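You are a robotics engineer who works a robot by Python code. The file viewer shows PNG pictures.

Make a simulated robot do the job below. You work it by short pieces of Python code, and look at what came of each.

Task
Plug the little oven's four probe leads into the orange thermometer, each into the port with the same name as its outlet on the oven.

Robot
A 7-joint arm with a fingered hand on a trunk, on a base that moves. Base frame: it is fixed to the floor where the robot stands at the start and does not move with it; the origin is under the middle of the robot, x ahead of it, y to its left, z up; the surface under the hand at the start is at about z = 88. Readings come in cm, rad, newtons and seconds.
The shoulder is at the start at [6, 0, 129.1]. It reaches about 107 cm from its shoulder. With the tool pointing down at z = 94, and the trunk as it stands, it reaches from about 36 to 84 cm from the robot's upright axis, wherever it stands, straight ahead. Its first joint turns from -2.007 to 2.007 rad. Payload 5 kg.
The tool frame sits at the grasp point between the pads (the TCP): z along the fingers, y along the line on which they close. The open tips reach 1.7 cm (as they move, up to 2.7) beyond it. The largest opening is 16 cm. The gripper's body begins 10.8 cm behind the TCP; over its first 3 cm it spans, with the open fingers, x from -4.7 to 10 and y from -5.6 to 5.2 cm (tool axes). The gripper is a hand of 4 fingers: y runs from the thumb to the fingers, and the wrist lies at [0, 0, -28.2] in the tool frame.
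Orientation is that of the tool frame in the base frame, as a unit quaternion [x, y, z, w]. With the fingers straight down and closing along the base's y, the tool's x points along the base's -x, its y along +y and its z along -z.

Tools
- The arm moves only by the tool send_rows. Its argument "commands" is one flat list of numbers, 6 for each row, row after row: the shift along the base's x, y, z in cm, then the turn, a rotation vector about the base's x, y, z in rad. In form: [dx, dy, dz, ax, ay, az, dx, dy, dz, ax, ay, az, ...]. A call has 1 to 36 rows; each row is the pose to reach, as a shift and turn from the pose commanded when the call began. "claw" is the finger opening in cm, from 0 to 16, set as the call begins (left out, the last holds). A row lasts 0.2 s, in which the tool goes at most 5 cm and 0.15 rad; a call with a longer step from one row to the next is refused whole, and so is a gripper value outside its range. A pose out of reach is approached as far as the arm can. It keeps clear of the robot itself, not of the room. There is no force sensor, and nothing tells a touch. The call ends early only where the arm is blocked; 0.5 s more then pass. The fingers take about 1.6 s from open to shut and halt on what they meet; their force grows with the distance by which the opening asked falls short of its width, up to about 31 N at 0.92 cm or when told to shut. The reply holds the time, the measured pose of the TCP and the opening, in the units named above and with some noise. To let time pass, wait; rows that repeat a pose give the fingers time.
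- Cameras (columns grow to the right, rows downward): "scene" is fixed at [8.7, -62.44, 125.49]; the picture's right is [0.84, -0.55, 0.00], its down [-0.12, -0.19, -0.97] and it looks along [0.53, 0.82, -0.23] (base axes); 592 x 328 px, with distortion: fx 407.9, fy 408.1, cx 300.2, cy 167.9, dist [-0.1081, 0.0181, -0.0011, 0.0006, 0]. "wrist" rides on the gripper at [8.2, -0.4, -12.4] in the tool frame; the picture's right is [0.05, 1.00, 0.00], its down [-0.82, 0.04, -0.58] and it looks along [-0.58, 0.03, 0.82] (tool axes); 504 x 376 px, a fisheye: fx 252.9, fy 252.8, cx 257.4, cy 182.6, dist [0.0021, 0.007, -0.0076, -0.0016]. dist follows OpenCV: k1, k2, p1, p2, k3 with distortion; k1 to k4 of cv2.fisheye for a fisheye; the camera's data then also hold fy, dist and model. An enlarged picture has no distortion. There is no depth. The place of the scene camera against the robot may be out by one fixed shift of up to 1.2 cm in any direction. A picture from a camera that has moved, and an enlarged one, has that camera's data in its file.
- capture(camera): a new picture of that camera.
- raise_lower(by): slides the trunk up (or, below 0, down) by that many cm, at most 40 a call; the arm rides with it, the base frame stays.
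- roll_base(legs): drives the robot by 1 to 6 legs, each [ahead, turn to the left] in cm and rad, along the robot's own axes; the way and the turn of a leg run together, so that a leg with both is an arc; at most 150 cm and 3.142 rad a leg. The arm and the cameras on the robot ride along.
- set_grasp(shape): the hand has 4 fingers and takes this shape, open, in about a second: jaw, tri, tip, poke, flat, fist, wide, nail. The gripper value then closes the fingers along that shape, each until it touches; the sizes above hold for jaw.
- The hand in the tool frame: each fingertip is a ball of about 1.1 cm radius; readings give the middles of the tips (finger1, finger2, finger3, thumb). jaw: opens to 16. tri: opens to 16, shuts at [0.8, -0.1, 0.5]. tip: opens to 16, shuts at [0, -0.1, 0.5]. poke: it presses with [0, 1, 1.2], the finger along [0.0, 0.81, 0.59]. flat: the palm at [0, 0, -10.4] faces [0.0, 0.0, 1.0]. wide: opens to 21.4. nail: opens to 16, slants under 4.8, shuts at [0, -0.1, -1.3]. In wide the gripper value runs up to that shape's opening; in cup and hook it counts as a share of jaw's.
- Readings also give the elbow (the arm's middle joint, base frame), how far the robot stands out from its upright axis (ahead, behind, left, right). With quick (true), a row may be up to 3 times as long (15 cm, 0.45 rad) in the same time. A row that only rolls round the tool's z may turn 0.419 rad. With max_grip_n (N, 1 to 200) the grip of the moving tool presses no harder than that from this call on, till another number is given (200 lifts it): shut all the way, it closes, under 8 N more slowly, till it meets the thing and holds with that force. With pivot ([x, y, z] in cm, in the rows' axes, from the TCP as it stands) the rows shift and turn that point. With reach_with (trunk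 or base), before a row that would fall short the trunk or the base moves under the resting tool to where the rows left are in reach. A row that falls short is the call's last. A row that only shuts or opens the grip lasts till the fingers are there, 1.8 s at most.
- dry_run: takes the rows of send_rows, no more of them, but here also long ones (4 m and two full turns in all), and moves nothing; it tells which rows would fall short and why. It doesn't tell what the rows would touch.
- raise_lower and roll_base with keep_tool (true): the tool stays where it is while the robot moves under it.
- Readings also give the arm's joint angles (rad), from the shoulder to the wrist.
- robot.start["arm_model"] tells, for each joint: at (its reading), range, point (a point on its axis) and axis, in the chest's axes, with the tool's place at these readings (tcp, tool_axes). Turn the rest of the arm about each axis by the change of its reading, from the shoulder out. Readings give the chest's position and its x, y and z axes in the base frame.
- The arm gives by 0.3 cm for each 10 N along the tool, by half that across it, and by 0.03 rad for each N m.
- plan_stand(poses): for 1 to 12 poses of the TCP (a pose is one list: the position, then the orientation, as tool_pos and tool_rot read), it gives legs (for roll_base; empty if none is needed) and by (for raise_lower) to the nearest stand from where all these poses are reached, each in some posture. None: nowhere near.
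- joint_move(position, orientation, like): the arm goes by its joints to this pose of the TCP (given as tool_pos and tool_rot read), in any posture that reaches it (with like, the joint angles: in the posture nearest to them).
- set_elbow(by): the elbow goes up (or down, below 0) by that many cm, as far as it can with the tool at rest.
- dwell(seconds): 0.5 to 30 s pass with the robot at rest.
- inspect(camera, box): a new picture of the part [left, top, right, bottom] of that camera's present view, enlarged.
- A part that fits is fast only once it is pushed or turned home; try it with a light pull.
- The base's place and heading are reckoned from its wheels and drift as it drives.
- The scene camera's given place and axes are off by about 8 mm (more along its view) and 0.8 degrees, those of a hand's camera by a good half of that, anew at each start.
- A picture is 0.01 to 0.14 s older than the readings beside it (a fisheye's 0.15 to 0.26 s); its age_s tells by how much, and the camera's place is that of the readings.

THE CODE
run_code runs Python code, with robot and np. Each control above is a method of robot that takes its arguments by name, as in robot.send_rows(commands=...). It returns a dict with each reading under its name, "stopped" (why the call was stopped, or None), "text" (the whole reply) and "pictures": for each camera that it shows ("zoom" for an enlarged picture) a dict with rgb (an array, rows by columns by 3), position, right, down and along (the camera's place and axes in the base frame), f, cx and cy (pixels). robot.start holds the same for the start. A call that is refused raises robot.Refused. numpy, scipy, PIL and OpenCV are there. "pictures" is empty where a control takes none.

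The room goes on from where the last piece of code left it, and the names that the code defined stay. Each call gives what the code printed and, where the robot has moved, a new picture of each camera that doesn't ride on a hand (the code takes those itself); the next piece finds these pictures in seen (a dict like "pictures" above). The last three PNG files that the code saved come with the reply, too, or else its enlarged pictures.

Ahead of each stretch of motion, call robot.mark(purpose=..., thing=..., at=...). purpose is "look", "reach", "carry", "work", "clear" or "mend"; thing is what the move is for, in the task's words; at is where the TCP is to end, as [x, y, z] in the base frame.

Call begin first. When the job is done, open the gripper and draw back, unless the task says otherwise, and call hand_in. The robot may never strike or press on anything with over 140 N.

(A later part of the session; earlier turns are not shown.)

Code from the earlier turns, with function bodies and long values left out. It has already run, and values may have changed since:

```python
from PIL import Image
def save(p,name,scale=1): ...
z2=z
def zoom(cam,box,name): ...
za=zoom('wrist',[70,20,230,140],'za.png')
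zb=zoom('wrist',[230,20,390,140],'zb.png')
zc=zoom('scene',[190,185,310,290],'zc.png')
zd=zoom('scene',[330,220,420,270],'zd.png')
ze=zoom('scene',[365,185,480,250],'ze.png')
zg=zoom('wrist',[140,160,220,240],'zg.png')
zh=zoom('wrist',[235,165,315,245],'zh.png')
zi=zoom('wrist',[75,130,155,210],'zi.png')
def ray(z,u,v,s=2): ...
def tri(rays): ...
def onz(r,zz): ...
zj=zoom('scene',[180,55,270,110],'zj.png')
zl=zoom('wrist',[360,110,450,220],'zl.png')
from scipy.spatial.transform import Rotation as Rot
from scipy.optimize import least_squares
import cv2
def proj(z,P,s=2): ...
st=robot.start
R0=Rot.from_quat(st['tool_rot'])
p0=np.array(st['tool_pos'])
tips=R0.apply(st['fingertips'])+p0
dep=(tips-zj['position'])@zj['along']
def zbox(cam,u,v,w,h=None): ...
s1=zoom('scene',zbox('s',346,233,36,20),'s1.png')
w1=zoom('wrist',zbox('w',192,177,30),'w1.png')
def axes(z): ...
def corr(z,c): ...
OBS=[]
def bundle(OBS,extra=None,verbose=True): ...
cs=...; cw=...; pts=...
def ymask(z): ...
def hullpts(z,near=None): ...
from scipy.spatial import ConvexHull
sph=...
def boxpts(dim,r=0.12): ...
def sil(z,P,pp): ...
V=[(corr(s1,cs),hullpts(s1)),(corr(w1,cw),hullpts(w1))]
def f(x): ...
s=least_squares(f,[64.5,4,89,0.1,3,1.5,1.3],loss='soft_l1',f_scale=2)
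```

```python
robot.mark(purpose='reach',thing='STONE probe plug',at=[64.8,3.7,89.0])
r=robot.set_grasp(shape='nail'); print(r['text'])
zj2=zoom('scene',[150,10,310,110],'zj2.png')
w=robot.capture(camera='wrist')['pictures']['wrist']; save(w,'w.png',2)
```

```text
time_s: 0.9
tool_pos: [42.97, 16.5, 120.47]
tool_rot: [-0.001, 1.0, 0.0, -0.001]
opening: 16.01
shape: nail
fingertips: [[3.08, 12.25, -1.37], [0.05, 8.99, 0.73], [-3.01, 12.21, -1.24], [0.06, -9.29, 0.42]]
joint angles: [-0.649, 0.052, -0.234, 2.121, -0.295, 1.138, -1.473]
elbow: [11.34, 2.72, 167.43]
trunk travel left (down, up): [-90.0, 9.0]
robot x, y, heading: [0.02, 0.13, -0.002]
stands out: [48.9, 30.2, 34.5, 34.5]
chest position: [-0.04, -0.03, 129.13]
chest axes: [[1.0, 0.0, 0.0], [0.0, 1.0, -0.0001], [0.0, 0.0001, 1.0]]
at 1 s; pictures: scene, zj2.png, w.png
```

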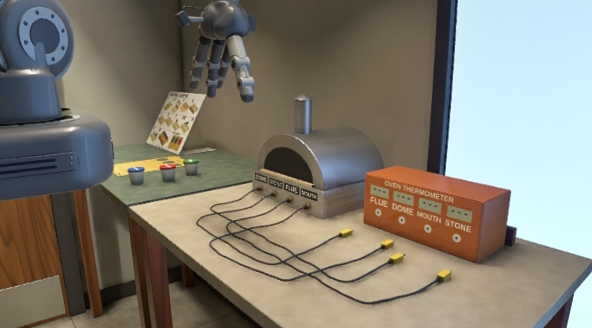

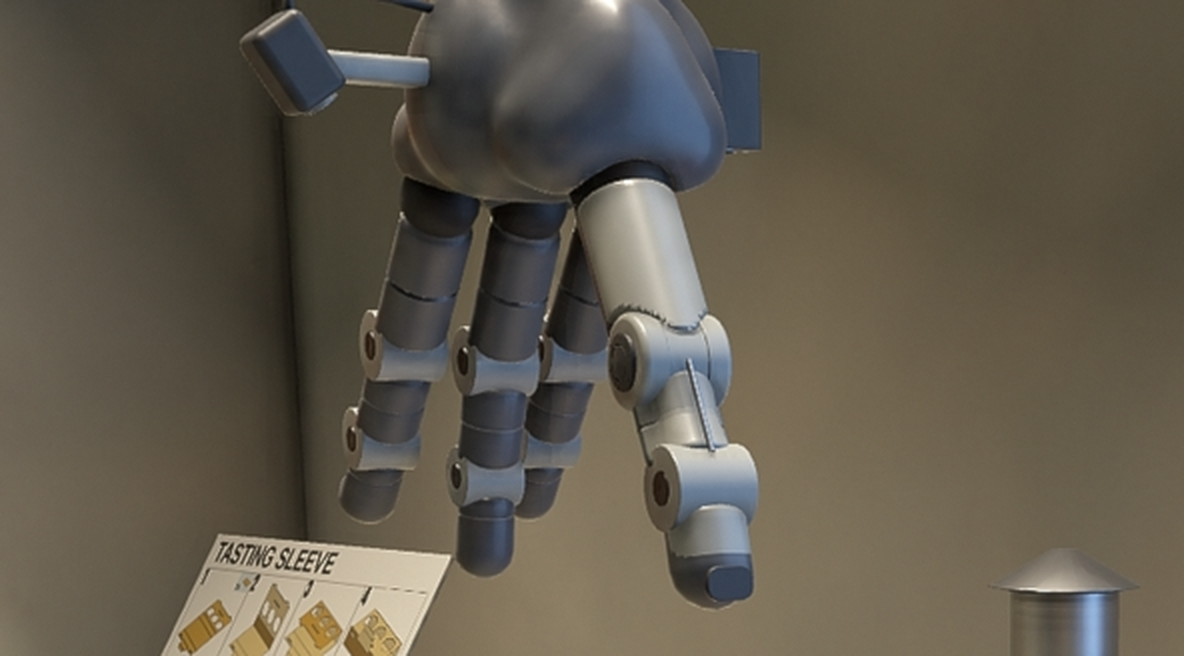

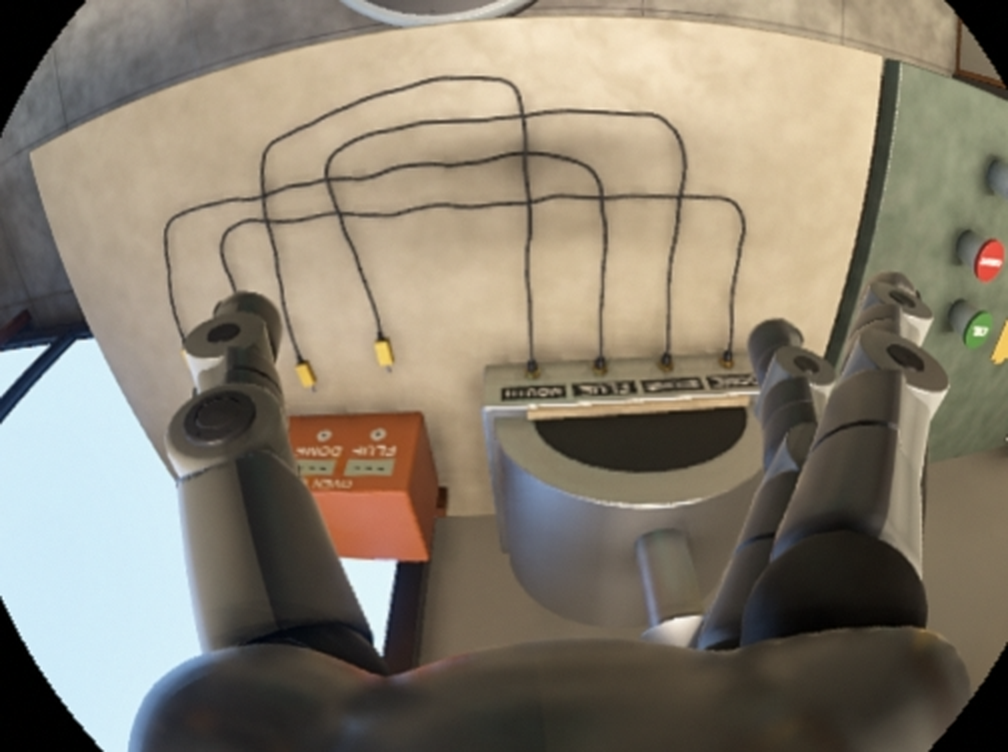

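```python
TZ=88.2
DIM=[2.88,1.43,1.28]
def fitflat(views,x0,zc=None):
    def f(x):
        P=Rot.from_euler('z',x[2]).apply(boxpts(DIM))+[x[0],x[1],x[3] if zc is None else zc]
        return np.concatenate([sil(z,P,pp) for z,pp in views])
    s=least_squares(f,x0,loss='soft_l1',f_scale=2); return s.x,np.abs(s.fun).mean()
SP={}
for nm,(u,v),x0 in [('STONE',(346,233),[65,4]),('MOUTH',(387,244),[68,-6]),('DOME',(397,259),[65,-12]),('FLUE',(444,276),[67,-22])]:
    z=robot.inspect(camera='scene',box=zbox('s',u,v,50,28))['pictures']['zoom']; SP[nm]=z
    print(nm,fitflat([(corr(z,cs),hullpts(z,[592,328]))],x0+[0.1,88.84],88.84))
z2c=corr(z2,cs)
A=pts['FLUE'];B=pts['DOME']; t=(A-B); t[2]=0; t/=np.linalg.norm(t); n=np.array([t[1],-t[0],0]); print(t,n,np.degrees(np.arctan2(n[1],n[0])))
def onplane(r,p,n):
    o,d=r; return o+d*((p-o)@n)/(d@n)
for q in [(140,269),(374,346),(635,433),(930,531)]: print(onz(ray(corr(ze,cs),*q),92.347))
for q in [(160,28),(157,133),(414,90),(402,222)]: print(onplane(ray(z2c,*q,s=1),A,n))
zac=corr(za,cw); zbc=corr(zb,cw)
print('MOUTH',[onz(ray(zac,*q),88.4)[:2] for q in [(950,438),(555,575),(570,755),(645,1000)]])
print('STONE',[onz(ray(zac,*q),88.4)[:2] for q in [(1000,550),(720,620),(745,752),(845,1000)]],[onz(ray(corr(w1,cw),*q),88.6)[:2] for q in [(368,0),(440,170),(478,340)]])
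print('DOME',[onz(ray(zac,*q),88.4)[:2] for q in [(1000,748),(520,750),(455,800),(500,910)]])
print('FLUE',[onz(ray(zac,*q),88.4)[:2] for q in [(1000,655),(450,697),(278,735),(350,1000)]])
print('oven corner',onz(ray(corr(zh,cw),105,215),88.2))
```

```text
STONE (array([64.861,  3.751,  0.109, 88.84 ]), np.float64(0.8069413172291344))
MOUTH (array([68.292, -6.022,  0.203, 88.84 ]), np.float64(1.0769468628424559))
DOME (array([ 64.863, -11.928,   0.108,  88.84 ]), np.float64(1.697165068214852))
FLUE (array([ 66.827, -21.866,   0.144,  88.84 ]), np.float64(2.812236025781197))
[-0.121  0.993  0.   ] [0.993 0.121 0.   ] 6.967581687418164
[73.821  2.823 92.347]
[74.633 -3.853 92.347]
[ 75.394 -10.559  92.347]
[ 76.171 -17.279  92.347]
[ 73.256   7.231 100.936]
[73.275  7.081 88.327]
[ 76.799 -21.76  100.973]
[ 76.83  -22.005  88.41 ]
MOUTH [array([37.046,  9.831]), array([42.656, -6.412]), array([50.047, -7.722]), array([62.846, -7.161])]
STONE [array([40.731, 11.677]), array([43.99, -0.  ]), array([49.465,  0.159]), array([62.242,  3.313])] [array([57.453,  2.498]), array([59.928,  3.164]), array([62.581,  3.402])]
DOME [array([48.638, 11.581]), array([49.947, -9.904]), array([ 52.455, -13.577]), array([ 58.01 , -13.191])]
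FLUE [array([44.71 , 11.629]), array([ 47.785, -12.279]), array([ 49.882, -20.472]), array([ 63.737, -22.636])]
oven corner [66.366 14.676 88.2  ]
at 1 s; pictures: 024_zoom.png, 025_zoom.png, 026_zoom.png
```

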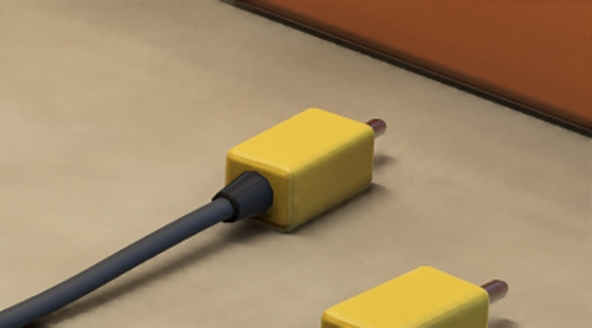

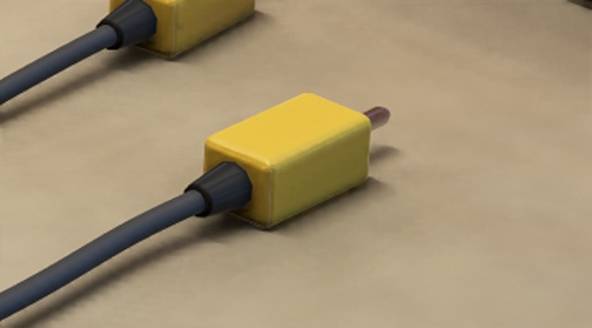

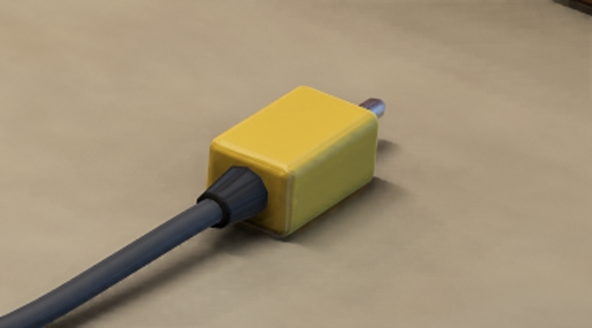

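```python
robot.mark(purpose='reach',thing='MOUTH probe plug',at=[67.5,-6.1,89.8])
r=robot.set_grasp(shape='tip'); print(r['text']); last=r
RD=Rot.from_quat([0,1,0,0])
def ori(yaw,tilt=27,roll=0):
    return Rot.from_euler('z',yaw,degrees=True)*Rot.from_euler('x',roll,degrees=True)*Rot.from_euler('y',-tilt,degrees=True)*RD
CMD=[np.array(r['tool_pos']),Rot.from_quat(r['tool_rot'])]
def rowsfor(poses):
    out=[]
    for p,R in poses: out+=list(np.array(p)-CMD[0])+list((R*CMD[1].inv()).as_rotvec())
    return [float(round(v,4)) for v in out]
test=[([62,-8,99],ori(18.6)),([67.5,-6.2,89.9],ori(18.6)),([67,0,102],ori(16)),([73.2,-10.8,93.2],ori(13.7)),([64,-12,89.9],ori(13.2)),([72.4,-4.1,93.2],ori(13.7)),([64,3.7,89.9],ori(13.2)),([74,-17.5,93.2],ori(13.7)),([66,-22,89.9],ori(15)),([71.6,2.6,93.2],ori(13.7))]
print(robot.dry_run(commands=rowsfor(test))['text'])
```

```text
time_s: 1.8
tool_pos: [42.97, 16.5, 120.47]
tool_rot: [-0.001, 1.0, 0.0, -0.001]
opening: 16.01
shape: tip
fingertips: [[3.04, 12.19, -1.21], [0.05, 8.99, 0.73], [-2.97, 12.27, -1.21], [0.06, -9.29, 0.42]]
joint angles: [-0.649, 0.052, -0.234, 2.121, -0.295, 1.138, -1.473]
elbow: [11.34, 2.72, 167.43]
trunk travel left (down, up): [-90.0, 9.0]
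robot x, y, heading: [0.02, 0.13, -0.002]
stands out: [48.9, 30.2, 34.5, 34.5]
chest position: [-0.04, -0.03, 129.13]
chest axes: [[1.0, 0.0, 0.0], [0.0, 1.0, -0.0001], [0.0, 0.0001, 1.0]]
every row is in reach
fingertips at the last pose, as now bent (base frame): [[65.7, 13.8, 92.9], [69.8, 11.5, 92.5], [70.8, 15.0, 95.6], [74.0, -6.3, 92.8]]
at 2 s; pictures: scene
```

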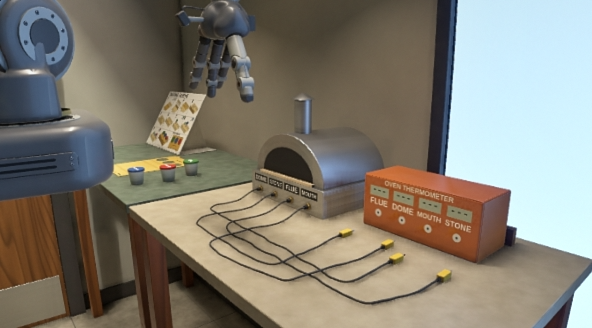

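```python
from scipy.interpolate import CubicSpline, PchipInterpolator
from scipy.spatial.transform import Slerp
def path(wps,v=3.2,w=0.09,nmin=2):
    P=np.array([CMD[0]]+[np.array(p,float) for p,_ in wps]); Rs=Rot.concatenate([CMD[1]]+[R for _,R in wps])
    d=np.maximum(np.linalg.norm(np.diff(P,axis=0),axis=1)/v,np.array([(Rs[i+1]*Rs[i].inv()).magnitude() for i in range(len(P)-1)])/w)+1e-6
    s=np.r_[0,np.cumsum(d)]; n=max(nmin,int(np.ceil(s[-1]*1.25))+ (1 if s[-1]>2 else 0))
    t=np.linspace(0,1,n+1)[1:]; e=0.5*t+0.5*(3*t*t-2*t**3); u=np.clip(e*s[-1],0,s[-1])
    f=PchipInterpolator(s,P); g=Slerp(s,Rs)
    return [(f(x),g(x)) for x in u]
def go(wps,claw=None,v=3.2,w=0.09,nmin=2,hold=0,**kw):
    global last
    ps=path(wps,v,w,nmin); ps+= [ps[-1]]*hold
    a=dict(commands=rowsfor(ps),**kw)
    if claw is not None: a['claw']=claw
    r=robot.send_rows(**a); last=r
    CMD[0]=np.array(ps[-1][0]); CMD[1]=ps[-1][1]
    Rm=Rot.from_quat(r['tool_rot'])
    print(len(ps),'rows t',r['time_s'],'stopped',r['stopped'],'pos',r['tool_pos'],'err',np.array(r['tool_pos'])-CMD[0],'roterr deg',np.degrees((Rm*CMD[1].inv()).as_rotvec()),'open',r['opening'],'tips',r['fingertips'])
    if r['stopped']: print(r['text'])
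    return r
def wcap(name=None):
    w=robot.capture(camera='wrist')['pictures']['wrist']
    if name: save(w,name,2)
    return w
r=go([([63.5,-7.5,100],ori(18.6))],claw=3.2)
print(r['text'])
wA=wcap('w.png')
```

```text
16 rows t 5.5 stopped None pos [63.46, -7.68, 99.97] err [-0.04 -0.18 -0.03] roterr deg [ 0.158 -0.061  0.026] open 3.22 tips [[2.91, 12.43, -1.47], [0.04, 2.56, 0.65], [-2.96, 12.5, -1.45], [-0.03, -2.8, 0.35]]
time_s: 5.5
tool_pos: [63.46, -7.68, 99.97]
tool_rot: [-0.157, 0.959, 0.039, 0.231]
opening: 3.22
shape: tip
fingertips: [[2.91, 12.43, -1.47], [0.04, 2.56, 0.65], [-2.96, 12.5, -1.45], [-0.03, -2.8, 0.35]]
joint angles: [0.599, 0.658, 0.401, 2.059, 0.429, 0.101, -2.686]
elbow: [28.89, -13.91, 157.61]
joints allow a turn about the tool's z of: [6.283, -1.92]
trunk travel left (down, up): [-90.0, 9.0]
robot x, y, heading: [0.02, 0.13, -0.002]
stands out: [66.5, 30.2, 34.5, 34.5]
chest position: [-0.06, -0.07, 129.17]
chest axes: [[1.0, 0.0, 0.0001], [0.0, 1.0, 0.0002], [-0.0001, -0.0002, 1.0]]
at 5 s; pictures: scene, w.png
```

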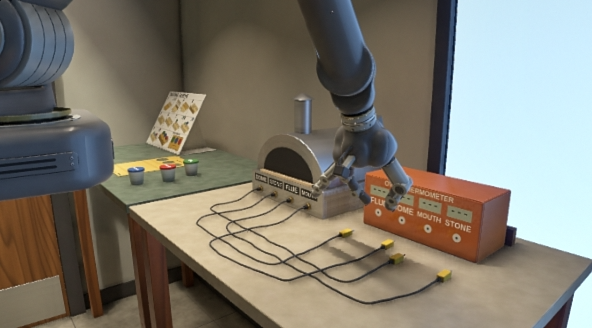

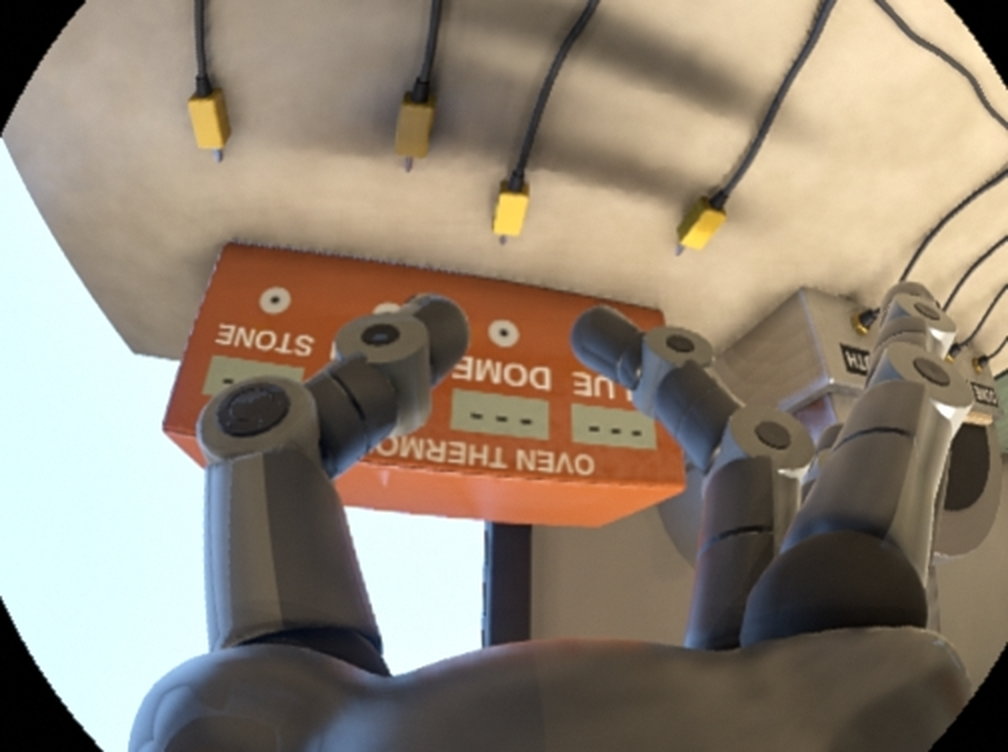

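```python
def zq(cam,box): return robot.inspect(camera=cam,box=box)['pictures']['zoom']
A_pl={nm:zq('wrist',zbox('w',u/2,v/2,60)) for nm,(u,v) in dict(STONE=(700,225),MOUTH=(511,210),DOME=(415,128),FLUE=(208,122)).items()}
A_po={nm:zq('wrist',zbox('w',u/2,v/2,50)) for nm,(u,v) in dict(STONE=(275,299),DOME=(502,333)).items()}
A_tips=zq('wrist',[190,120,340,230])
A_gl=zq('wrist',zbox('w',432,158,40))
def mont(zs,name,cols=2,s=1):
    ims=[cv2.resize(z['rgb'],None,fx=s,fy=s,interpolation=cv2.INTER_CUBIC) if isinstance(z,dict) else z for z in zs]
    h,w=ims[0].shape[:2]; rows=(len(ims)+cols-1)//cols
    M=np.zeros((rows*h,cols*w,3),np.uint8)
    for i,im in enumerate(ims): M[i//cols*h:i//cols*h+h,i%cols*w:i%cols*w+w]=im
    Image.fromarray(M).save(name)
mont([A_pl[k] for k in ('STONE','MOUTH','DOME','FLUE')],'m1.png')
save(A_tips,'m2.png',2)
A_sc=zoom('scene',[305,150,425,220],'m3.png')
rA=last
```

```text
at 5 s; pictures: m1.png, m2.png, m3.png
```

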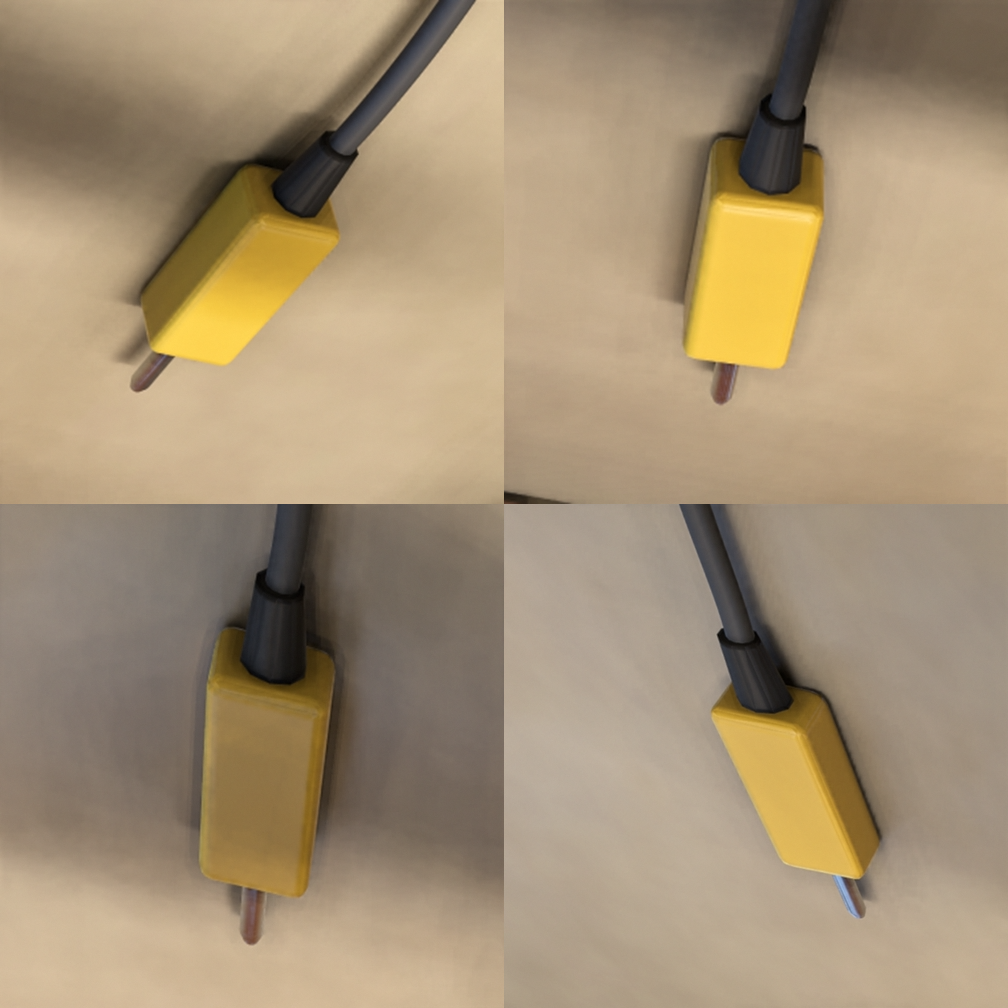

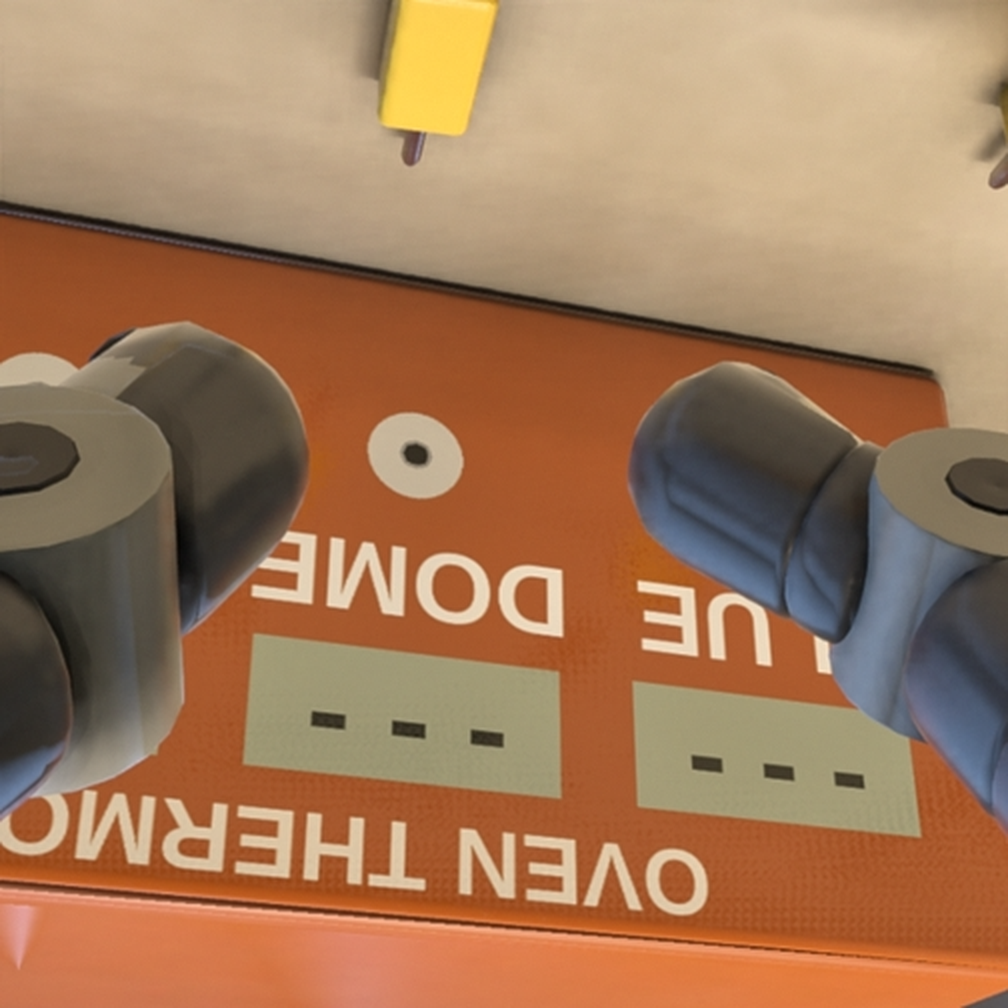

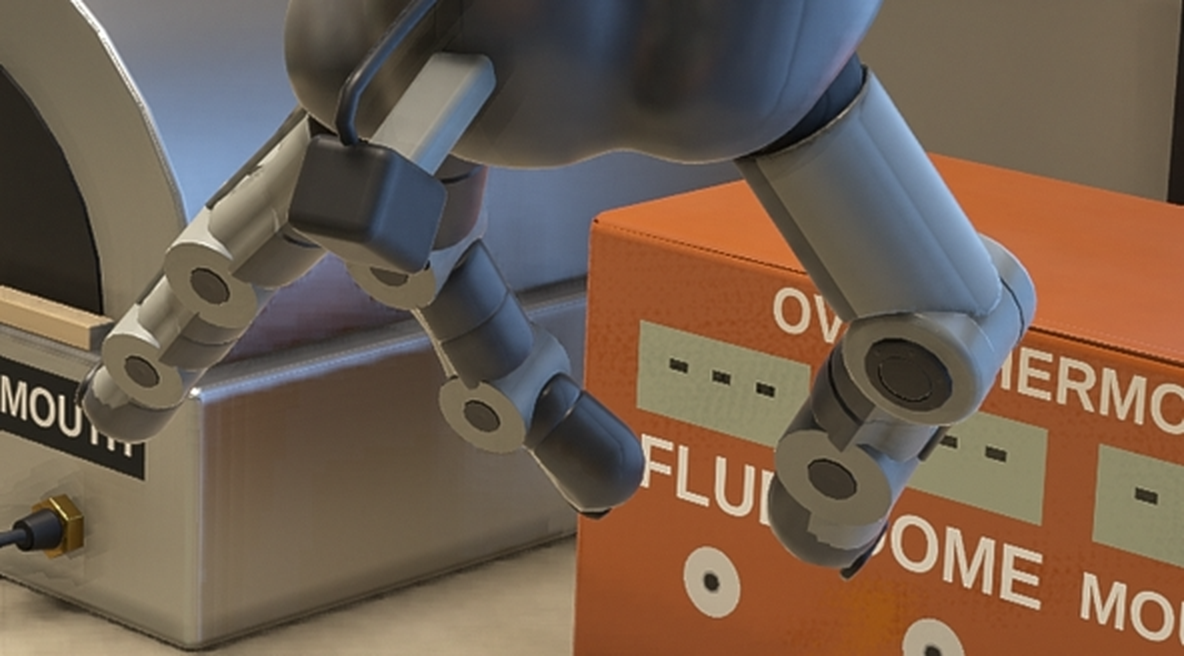

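```python
from scipy.ndimage import map_coordinates, gaussian_filter
circ=np.stack([np.cos(np.linspace(0,2*np.pi,48,endpoint=False)),np.sin(np.linspace(0,2*np.pi,48,endpoint=False))],1)
sph2=np.array([[np.cos(a)*np.cos(b),np.sin(a)*np.cos(b),np.sin(b)] for a in np.arange(0,6.28,np.pi/12) for b in np.linspace(-np.pi/2,np.pi/2,13)])
G=dict(dim=np.array(DIM),r=0.12,lp=1.25,rp=0.17)
def parts(g):
    L=g['dim'][0]/2
    body=boxpts(g['dim'],g['r'])
    pin=np.r_[sph2*g['rp']+[L+g['lp']-g['rp'],0,0],np.c_[np.full(48,L),circ*g['rp']]]
    boot=np.r_[np.c_[np.full(48,-L),circ*0.46],np.c_[np.full(48,-L-1.05),circ*0.34]]
    return body,pin,boot
def chan(z,kind):
    im=z['rgb'].astype(float)
    if kind=='y': c=(im[...,0]+im[...,1])/2-im[...,2]
    elif kind=='w': c=im[...,2]*0.5+im[...,1]*0.5
    else: c=-(im[...,0]+im[...,1])/2
    return gaussian_filter(c,0.8)
def edges(z,P,kind,excl=(),rng=8,step=6,thr=3.0,marg=4):
    q=proj(z,P); h=ConvexHull(q); v=q[h.vertices]; v=np.r_[v,v[:1]]
    s=np.r_[0,np.cumsum(np.linalg.norm(np.diff(v,axis=0),axis=1))]; t=np.arange(0,s[-1],step)
    pp=np.c_[np.interp(t,s,v[:,0]),np.interp(t,s,v[:,1])]
    N=h.equations[np.argmax(pp@h.equations[:,:2].T+h.equations[:,2],1),:2]
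    ok=np.ones(len(pp),bool)
    for E in excl: ok&=sil(z,E,pp)>marg
    H,W=z['rgb'].shape[:2]; ok&=(pp[:,0]>rng+4)&(pp[:,0]<2*W-rng-4)&(pp[:,1]>rng+4)&(pp[:,1]<2*H-rng-4)
    c=chan(z,kind); o=np.arange(-rng,rng+.01,0.25); out=[]
    for p,nv in zip(pp[ok],N[ok]):
        xy=(p+o[:,None]*nv+0.5)/2-0.5
        g=-np.gradient(map_coordinates(c,[xy[:,1],xy[:,0]],order=3,mode='nearest',prefilter=False),0.25)
        k=np.argmax(g)
        if g[k]>thr and 0<k<len(o)-1: out.append(p+o[k]*nv)
    return np.array(out).reshape(-1,2)
def ringpts(c,yaw,rad):
    t=np.array([-np.sin(yaw),np.cos(yaw),0]); return c+rad*(circ[:,:1]*t+circ[:,1:]*np.array([0,0,1.]))
def ringedge(z,near=None):
    im=cv2.resize(z['rgb'],None,fx=2,fy=2,interpolation=cv2.INTER_CUBIC).astype(float)
    m=((im[...,2]/(im[...,0]+1)>0.55)&(im[...,0]>90)).astype(np.uint8)
    cs_=[c for c in cv2.findContours(m,cv2.RETR_LIST,cv2.CHAIN_APPROX_NONE)[0] if cv2.contourArea(c)>1500]
    near=np.array(im.shape[1::-1])/2 if near is None else near
    c=min(cs_,key=lambda c:np.linalg.norm(c[:,0].mean(0)-near)-1e-3*cv2.contourArea(c)**.5)
    return c[::5,0].astype(float)
PN=['FLUE','DOME','MOUTH','STONE']
# views: (cam, poseid, z, kind, name)
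VIEWS=[]
for k in SP: VIEWS.append(['s',None,SP[k],'plug',k,None])
VIEWS.append(['w',0,w1,'plug','STONE',None]); VIEWS.append(['w',0,zg,'plug','MOUTH',None])
for k in A_pl: VIEWS.append(['w',1,A_pl[k],'plug',k,None])
for k,q in zip(PN,[(140,269),(374,346),(635,433),(930,531)]): VIEWS.append(['s',None,ze,'ring',k,ringedge(ze,np.array(q))])
for k,q in zip(PN,[(647,685),(313,701)]): VIEWS.append(['w',0,zg,'ring',k,ringedge(zg,np.array(q))])
for k in A_po: VIEWS.append(['w',1,A_po[k],'ring',k,ringedge(A_po[k])])
PL0={'STONE':[64.861,3.751,0.109],'MOUTH':[68.292,-6.022,0.203],'DOME':[64.863,-11.928,0.108],'FLUE':[66.827,-21.866,0.144]}
# initial plug outlines from the colour mask
for Vw in VIEWS:
    if Vw[3]=='plug':
        z=corr(Vw[2],cs if Vw[0]=='s' else cw); x=PL0[Vw[4]]
        Vw[5]=hullpts(Vw[2],proj(z,[x[0],x[1],88.84])[0])
BALLS=[('s',None,zj,(286,463),tips[0]),('s',None,zj,(438.5,459.5),tips[1]),('s',None,zj,(584.5,455.5),tips[2]),('s',None,zj,(853,495),tips[3])]
RA=Rot.from_quat(rA['tool_rot']); tA=RA.apply(rA['fingertips'])+rA['tool_pos']
print('pred tips in wrist',proj(corr(A_tips,cw),tA[[1,3]]),'scene',proj(corr(A_sc,cs),tA))
def unpack(x):
    d=dict(cs=x[:6],cw=x[6:12],th=x[12:18],tz=x[18],dim=x[19:22],pl={k:x[22+3*i:25+3*i] for i,k in enumerate(PL0)},dp=x[34:].reshape(-1,6)); return d
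def portpos(th,k):
    t=np.array([-np.sin(th[3]),np.cos(th[3]),0]); return th[:3]-t*th[4]*(PN.index(k)-1.5)
def camof(d,c,pid,z): return corr(z,d['cs']) if c=='s' else corr(z,d['cw']+d['dp'][pid])
def resid(x):
    d=unpack(x); r=[x[:3]/np.array([.8,.8,1.0]),x[3:6]/0.009,x[6:9]/np.array([.25,.25,.35]),x[9:12]/0.006,(d['dp']/np.array([.04]*3+[.001]*3)).ravel()]
    B=boxpts(d['dim'],G['r'])
    for c,pid,z,kind,k,pp in VIEWS:
        zc=camof(d,c,pid,z)
        if kind=='plug':
            p=d['pl'][k]; P=Rot.from_euler('z',p[2]).apply(B)+[p[0],p[1],d['tz']+d['dim'][2]/2]
        else: P=ringpts(portpos(d['th'],k),d['th'][3],d['th'][5])
        e=sil(zc,P,pp); e=np.sign(e)*np.sqrt(2*2*(np.sqrt(4+e*e)-2))
        r.append(e/1.0/np.sqrt(len(pp)/8))
    for c,pid,z,uv,P in BALLS:
        zc=camof(d,c,pid,z); r.append((proj(zc,P)[0]-uv)/(0.1*2*z['f']/np.linalg.norm(P-zc['position'])))
    return np.concatenate(r)
X=np.r_[cs,cw,75.0,-7.2,92.35,0.1164,6.75,0.9,88.2,DIM,np.ravel(list(PL0.values())),np.zeros(12)]
def solve(X,its=2):
    for it in range(its):
        s=least_squares(resid,X,max_nfev=12); X=s.x; d=unpack(X); G['dim']=d['dim'].copy()
        body,pin,boot=parts(G)
        if it<its-1:
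          for Vw in VIEWS:
            zc=camof(d,Vw[0],Vw[1],Vw[2])
            if Vw[3]=='plug':
                p=d['pl'][Vw[4]]; T=lambda Q:Rot.from_euler('z',p[2]).apply(Q)+[p[0],p[1],d['tz']+d['dim'][2]/2]
                Vw[5]=edges(zc,T(body),'y',[T(boot)],rng=7)
            elif len(Vw)<7: Vw[5]=edges(zc,ringpts(portpos(d['th'],Vw[4]),d['th'][3],d['th'][5]),'w',rng=6)
    sd=unpack(np.sqrt(np.diag(np.linalg.inv(s.jac.T@s.jac))))
    print('cost',s.cost)
    for k in d: print(k,d[k],'+-',sd[k] if k!='pl' else '')
    return X,d
import time; t0=time.time()
X,D=solve(X,3); print(time.time()-t0)
```

```text
pred tips in wrist [[709.815 486.085]
 [151.097 482.656]] scene [[146.648 400.278]
 [614.954 472.268]
 [277.344 238.206]
 [844.264 509.835]]
cost 213.0932708712997
cs [-0.459  0.78  -0.456 -0.005  0.015 -0.004] +- [0.214 0.105 0.336 0.001 0.002 0.001]
cw [-0.097  0.133 -0.319 -0.005  0.005 -0.003] +- [0.191 0.094 0.124 0.002 0.002 0.002]
th [76.05  -7.079 92.014  0.143  6.691  0.89 ] +- [0.11  0.207 0.092 0.002 0.017 0.004]
tz 87.99714780996037 +- 0.0946991586592206
dim [2.955 1.472 1.198] +- [0.01  0.005 0.007]
pl {'STONE': array([65.476,  3.826,  0.124]), 'MOUTH': array([68.947, -6.034,  0.208]), 'DOME': array([ 65.414, -12.002,   0.115]), 'FLUE': array([ 67.399, -22.048,   0.136])} +- 
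dp [[ 0.002 -0.018 -0.009  0.     0.001 -0.001]
 [-0.004  0.021  0.005 -0.    -0.001  0.001]] +- [[0.039 0.038 0.039 0.001 0.001 0.001]
 [0.039 0.037 0.039 0.001 0.001 0.001]]
12.655396938323975
at 5 s; pictures: none, as the robot has not moved
```

```python
def overlay(z,Ps,pps=(),crop=None,size=504):
    im=cv2.resize(z['rgb'],None,fx=2,fy=2,interpolation=cv2.INTER_CUBIC).copy()
    allq=[]
    for P in Ps:
        q=proj(z,P); h=ConvexHull(q); allq.append(q)
        cv2.polylines(im,[np.round(q[h.vertices]*16).astype(np.int32)],True,(0,0,255),1,cv2.LINE_AA,4)
    for pp in pps:
        for p in pp: cv2.circle(im,tuple(np.round(p*16).astype(int)),20,(255,0,0),-1,cv2.LINE_AA,4)
    if crop:
        q=np.vstack(allq); c=(q.min(0)+q.max(0))/2; s=(q.max(0)-q.min(0)).max()*crop
        M=np.array([[size/s,0,size/2-c[0]*size/s],[0,size/s,size/2-c[1]*size/s]])
        im=cv2.warpAffine(im,M,(size,size),flags=cv2.INTER_CUBIC)
    return im
def report(D,name='m1.png'):
    ims=[]; body,pin,boot=parts(G)
    for c,pid,z,kind,k,pp in VIEWS:
        zc=camof(D,c,pid,z)
        if kind=='plug':
            p=D['pl'][k]; Ps=[Rot.from_euler('z',p[2]).apply(Q)+[p[0],p[1],D['tz']+D['dim'][2]/2] for Q in (body,pin,boot)]
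        else: Ps=[ringpts(portpos(D['th'],k),D['th'][3],D['th'][5])]
        e=sil(zc,Ps[0],pp); print(c,pid,kind,k,len(pp),'mean %.2f abs %.2f'%(e.mean(),np.abs(e).mean()))
        if kind=='plug': ims.append(overlay(zc,Ps,[pp],1.1,400))
    mont(ims,name,4)
report(D)
```

```text
s None plug STONE 79 mean -0.12 abs 0.73
s None plug MOUTH 85 mean -0.18 abs 0.97
s None plug DOME 94 mean 0.38 abs 0.90
s None plug FLUE 101 mean 0.49 abs 0.90
w 0 plug STONE 93 mean -1.04 abs 1.16
w 0 plug MOUTH 69 mean -0.77 abs 1.14
w 1 plug STONE 177 mean -0.42 abs 0.81
w 1 plug MOUTH 146 mean 0.28 abs 1.12
w 1 plug DOME 211 mean 0.67 abs 1.16
w 1 plug FLUE 169 mean -0.31 abs 0.69
s None ring FLUE 32 mean -0.22 abs 2.20
s None ring DOME 38 mean 0.54 abs 1.28
s None ring MOUTH 41 mean 1.11 abs 1.24
s None ring STONE 28 mean -0.57 abs 2.42
w 0 ring FLUE 40 mean 0.99 abs 1.03
w 0 ring DOME 13 mean -0.96 abs 2.99
w 1 ring STONE 6 mean -3.73 abs 3.78
w 1 ring DOME 105 mean 2.36 abs 2.51
at 5 s; pictures: m1.png
```

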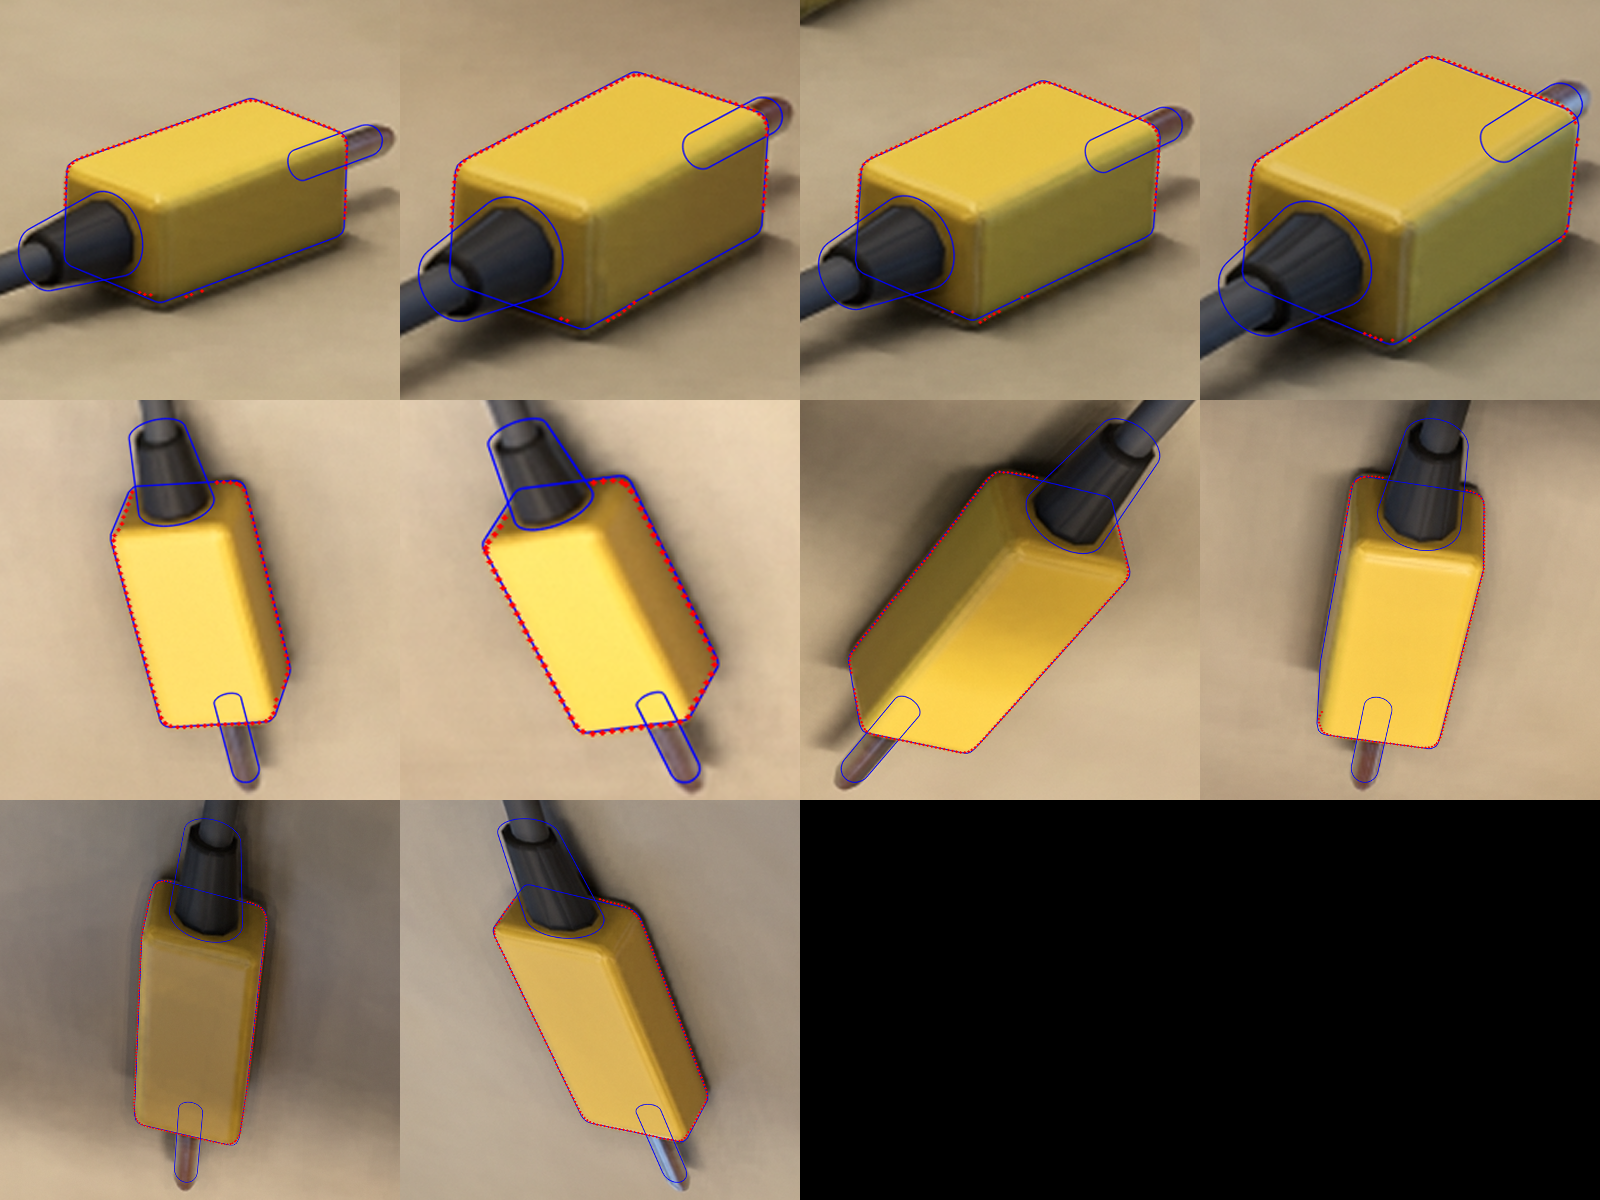

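```python
def ringfind(z,c0,rmax):
    # rays from the hole's middle; outer edge = strongest fall of whiteness; then a robust ellipse
    c=chan(z,'w'); c0=np.array(c0,float)
    for it in range(2):
        out=[]
        o=np.arange(0.3*rmax if it==0 else 4,rmax,0.25)
        for a in np.linspace(0,2*np.pi,72,endpoint=False):
            nv=np.array([np.cos(a),np.sin(a)]); xy=(c0+o[:,None]*nv+0.5)/2-0.5
            g=-np.gradient(map_coordinates(c,[xy[:,1],xy[:,0]],order=1,mode='nearest'),0.25); g=gaussian_filter(g,4)
            out.append(c0+o[np.argmax(g)]*nv)
        out=np.array(out); keep=np.ones(len(out),bool)
        for j in range(4):
            (cx,cy),(a,b),ang=cv2.fitEllipse(out[keep].astype(np.float32))
            q=(out-[cx,cy])@np.array([[np.cos(np.radians(ang)),-np.sin(np.radians(ang))],[np.sin(np.radians(ang)),np.cos(np.radians(ang))]])
            e=(np.hypot(q[:,0]/a*2,q[:,1]/b*2)-1)*(a+b)/4
            keep=np.abs(e)<max(1.0,2.5*np.median(np.abs(e)))
        c0=np.array([cx,cy])
    return out[keep],c0,(a,b),np.abs(e[keep]).mean()
VIEWS=[v for v in VIEWS if v[3]=='plug']
def addring(c,pid,z,k,c0,rmax):
    pp,cc,ab,e=ringfind(z,c0,rmax); print(k,len(pp),cc,np.round(ab,1),round(e,2)); VIEWS.append([c,pid,z,'ring',k,pp,'fixed'])
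for k,q in zip(PN,[(140,269),(374,346),(635,433),(930,531)]): addring('s',None,ze,k,q,52)
for k,q in zip(PN,[(647,685),(313,701)]): addring('w',0,zg,k,q,56)
for k in A_po: addring('w',1,A_po[k],k,(504,504),190)
addring('w',1,A_tips,'DOME',(415,454),60)
X[12:18]=[75.6,-7.2,92.1,0.1164,6.75,0.9]
X,D=solve(X,3); G['lp']=1.4; report(D)
```

```text
FLUE 72 [139.927 269.23 ] [56.4 76.4] 0.13
DOME 72 [374.085 346.582] [62.  81.2] 0.14
MOUTH 72 [635.639 433.053] [69.2 87.8] 0.15
STONE 72 [930.381 530.571] [76.  95.1] 0.11
FLUE 72 [647.65 686.19] [58.9 94.7] 0.12
DOME 72 [312.462 701.986] [56.2 97.5] 0.18
STONE 70 [550.804 548.32 ] [214.2 283.8] 0.35
DOME 69 [519.61  502.884] [191.2 227.7] 0.29
DOME 72 [414.967 455.161] [82.2 98.1] 0.13
Traceback (most recent call last):
  File "code16", line 28, in <module>
    X,D=solve(X,3); G['lp']=1.4; report(D)
        ~~~~~^^^^^
  File "code14", line 81, in solve
    s=least_squares(resid,X,max_nfev=12); X=s.x; d=unpack(X); G['dim']=d['dim'].copy()
  File "code14", line 68, in resid
    for c,pid,z,kind,k,pp in VIEWS:
        ^^^^^^^^^^^^^^^^^
ValueError: too many values to unpack (expected 6)
at 5 s; pictures: none, as the robot has not moved
```

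```python
VIEWS=[v[:6] for v in VIEWS]
def solve(X,its=2,verbose=True):
    for it in range(its):
        s=least_squares(resid,X,max_nfev=20); X=s.x; d=unpack(X); G['dim']=d['dim'].copy()
        body,pin,boot=parts(G)
        if it<its-1:
          for Vw in VIEWS:
            zc=camof(d,Vw[0],Vw[1],Vw[2])
            if Vw[3]=='plug':
                p=d['pl'][Vw[4]]; T=lambda Q:Rot.from_euler('z',p[2]).apply(Q)+[p[0],p[1],d['tz']+d['dim'][2]/2]
                Vw[5]=edges(zc,T(body),'y',[T(boot)],rng=7)
    sd=unpack(np.sqrt(np.diag(np.linalg.inv(s.jac.T@s.jac))))
    print('cost',s.cost)
    for k in d: print(k,d[k],'+-',sd[k] if k not in('pl','dp') else '')
    return X,d
X,D=solve(X,3); G['lp']=1.4; report(D)
```

```text
cost 53.06123374281828
cs [-0.126  0.933 -0.129 -0.004  0.01  -0.   ] +- [0.211 0.102 0.334 0.001 0.002 0.001]
cw [-0.069  0.189 -0.544  0.001  0.006  0.002] +- [0.191 0.093 0.122 0.002 0.002 0.002]
th [75.311 -7.297 92.2    0.112  6.794  0.907] +- [0.104 0.207 0.09  0.002 0.017 0.003]
tz 88.08262594190705 +- 0.09294782435809258
dim [2.927 1.462 1.204] +- [0.01  0.005 0.007]
pl {'STONE': array([65.139,  3.797,  0.119]), 'MOUTH': array([68.551, -6.058,  0.208]), 'DOME': array([ 65.05 , -12.001,   0.117]), 'FLUE': array([ 66.993, -22.004,   0.14 ])} +- 
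dp [[-0.016  0.008 -0.019 -0.001 -0.     0.   ]
 [ 0.014 -0.003  0.012  0.001  0.001 -0.   ]] +- 
s None plug STONE 78 mean 0.14 abs 0.70
s None plug MOUTH 84 mean -0.25 abs 0.72
s None plug DOME 93 mean 0.10 abs 0.74
s None plug FLUE 102 mean -0.08 abs 0.77
w 0 plug STONE 93 mean -0.62 abs 0.83
w 0 plug MOUTH 68 mean -0.73 abs 0.75
w 1 plug STONE 177 mean -0.16 abs 0.72
w 1 plug MOUTH 147 mean 0.15 abs 1.00
w 1 plug DOME 211 mean 1.06 abs 1.46
w 1 plug FLUE 169 mean -0.38 abs 0.66
s None ring FLUE 72 mean 0.10 abs 0.19
s None ring DOME 72 mean -0.02 abs 0.17
s None ring MOUTH 72 mean 0.31 abs 0.34
s None ring STONE 72 mean 0.15 abs 0.20
w 0 ring FLUE 72 mean 0.13 abs 0.29
w 0 ring DOME 72 mean 0.01 abs 0.25
w 1 ring STONE 70 mean 0.18 abs 0.38
w 1 ring DOME 69 mean -0.41 abs 0.61
w 1 ring DOME 72 mean -0.06 abs 0.23
at 5 s; pictures: m1.png
```

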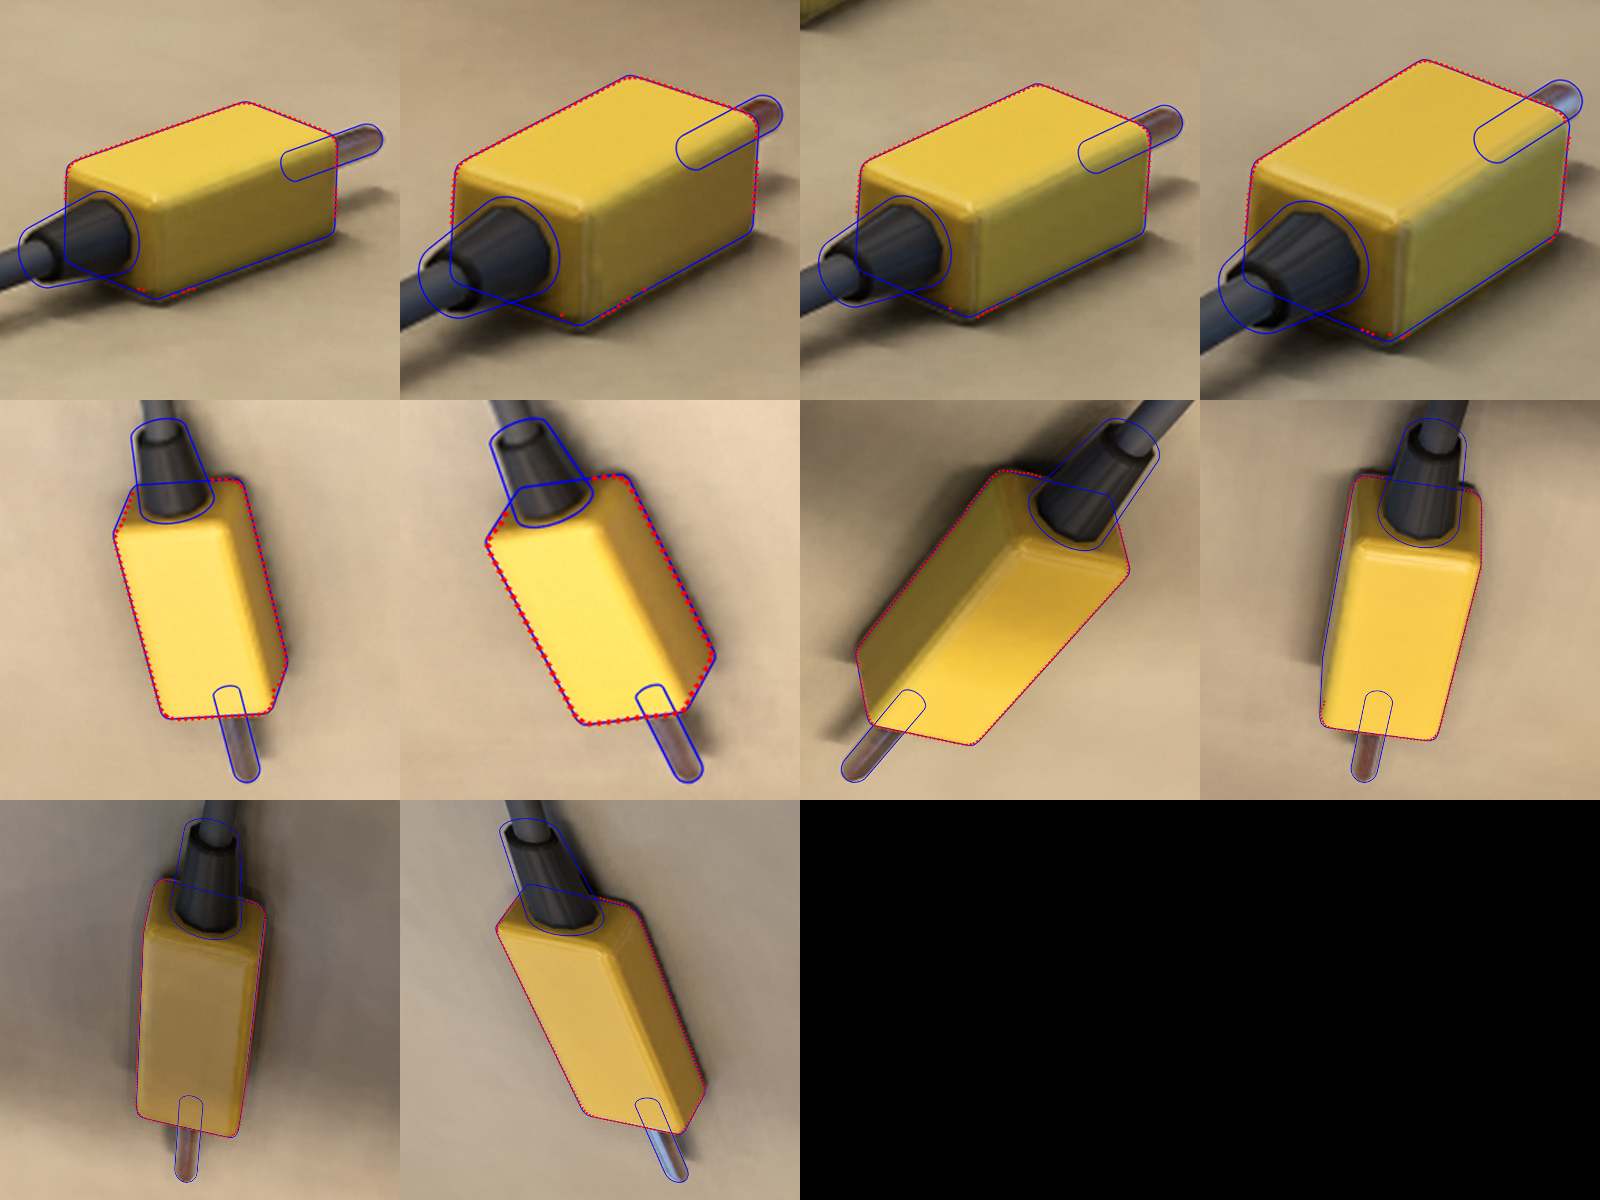

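```python
def balls(r):
    R=Rot.from_quat(r['tool_rot']); t=R.apply(r['fingertips'])+r['tool_pos']
    return [t[i]+sph2*rad for i,rad in enumerate([1.05,1.05,1.05,1.25])]
B=balls(rA)
Image.fromarray(overlay(camof(D,'w',1,A_tips),[B[1],B[3]])).save('m1.png')
Image.fromarray(overlay(camof(D,'s',1,A_sc),B)).save('m2.png')
zz=zoom('scene',[355,190,405,218],'m3.png')
Image.fromarray(overlay(camof(D,'s',1,zz),[B[1],B[3]])).save('m3.png')
```

```text
at 5 s; pictures: m1.png, m2.png, m3.png
```

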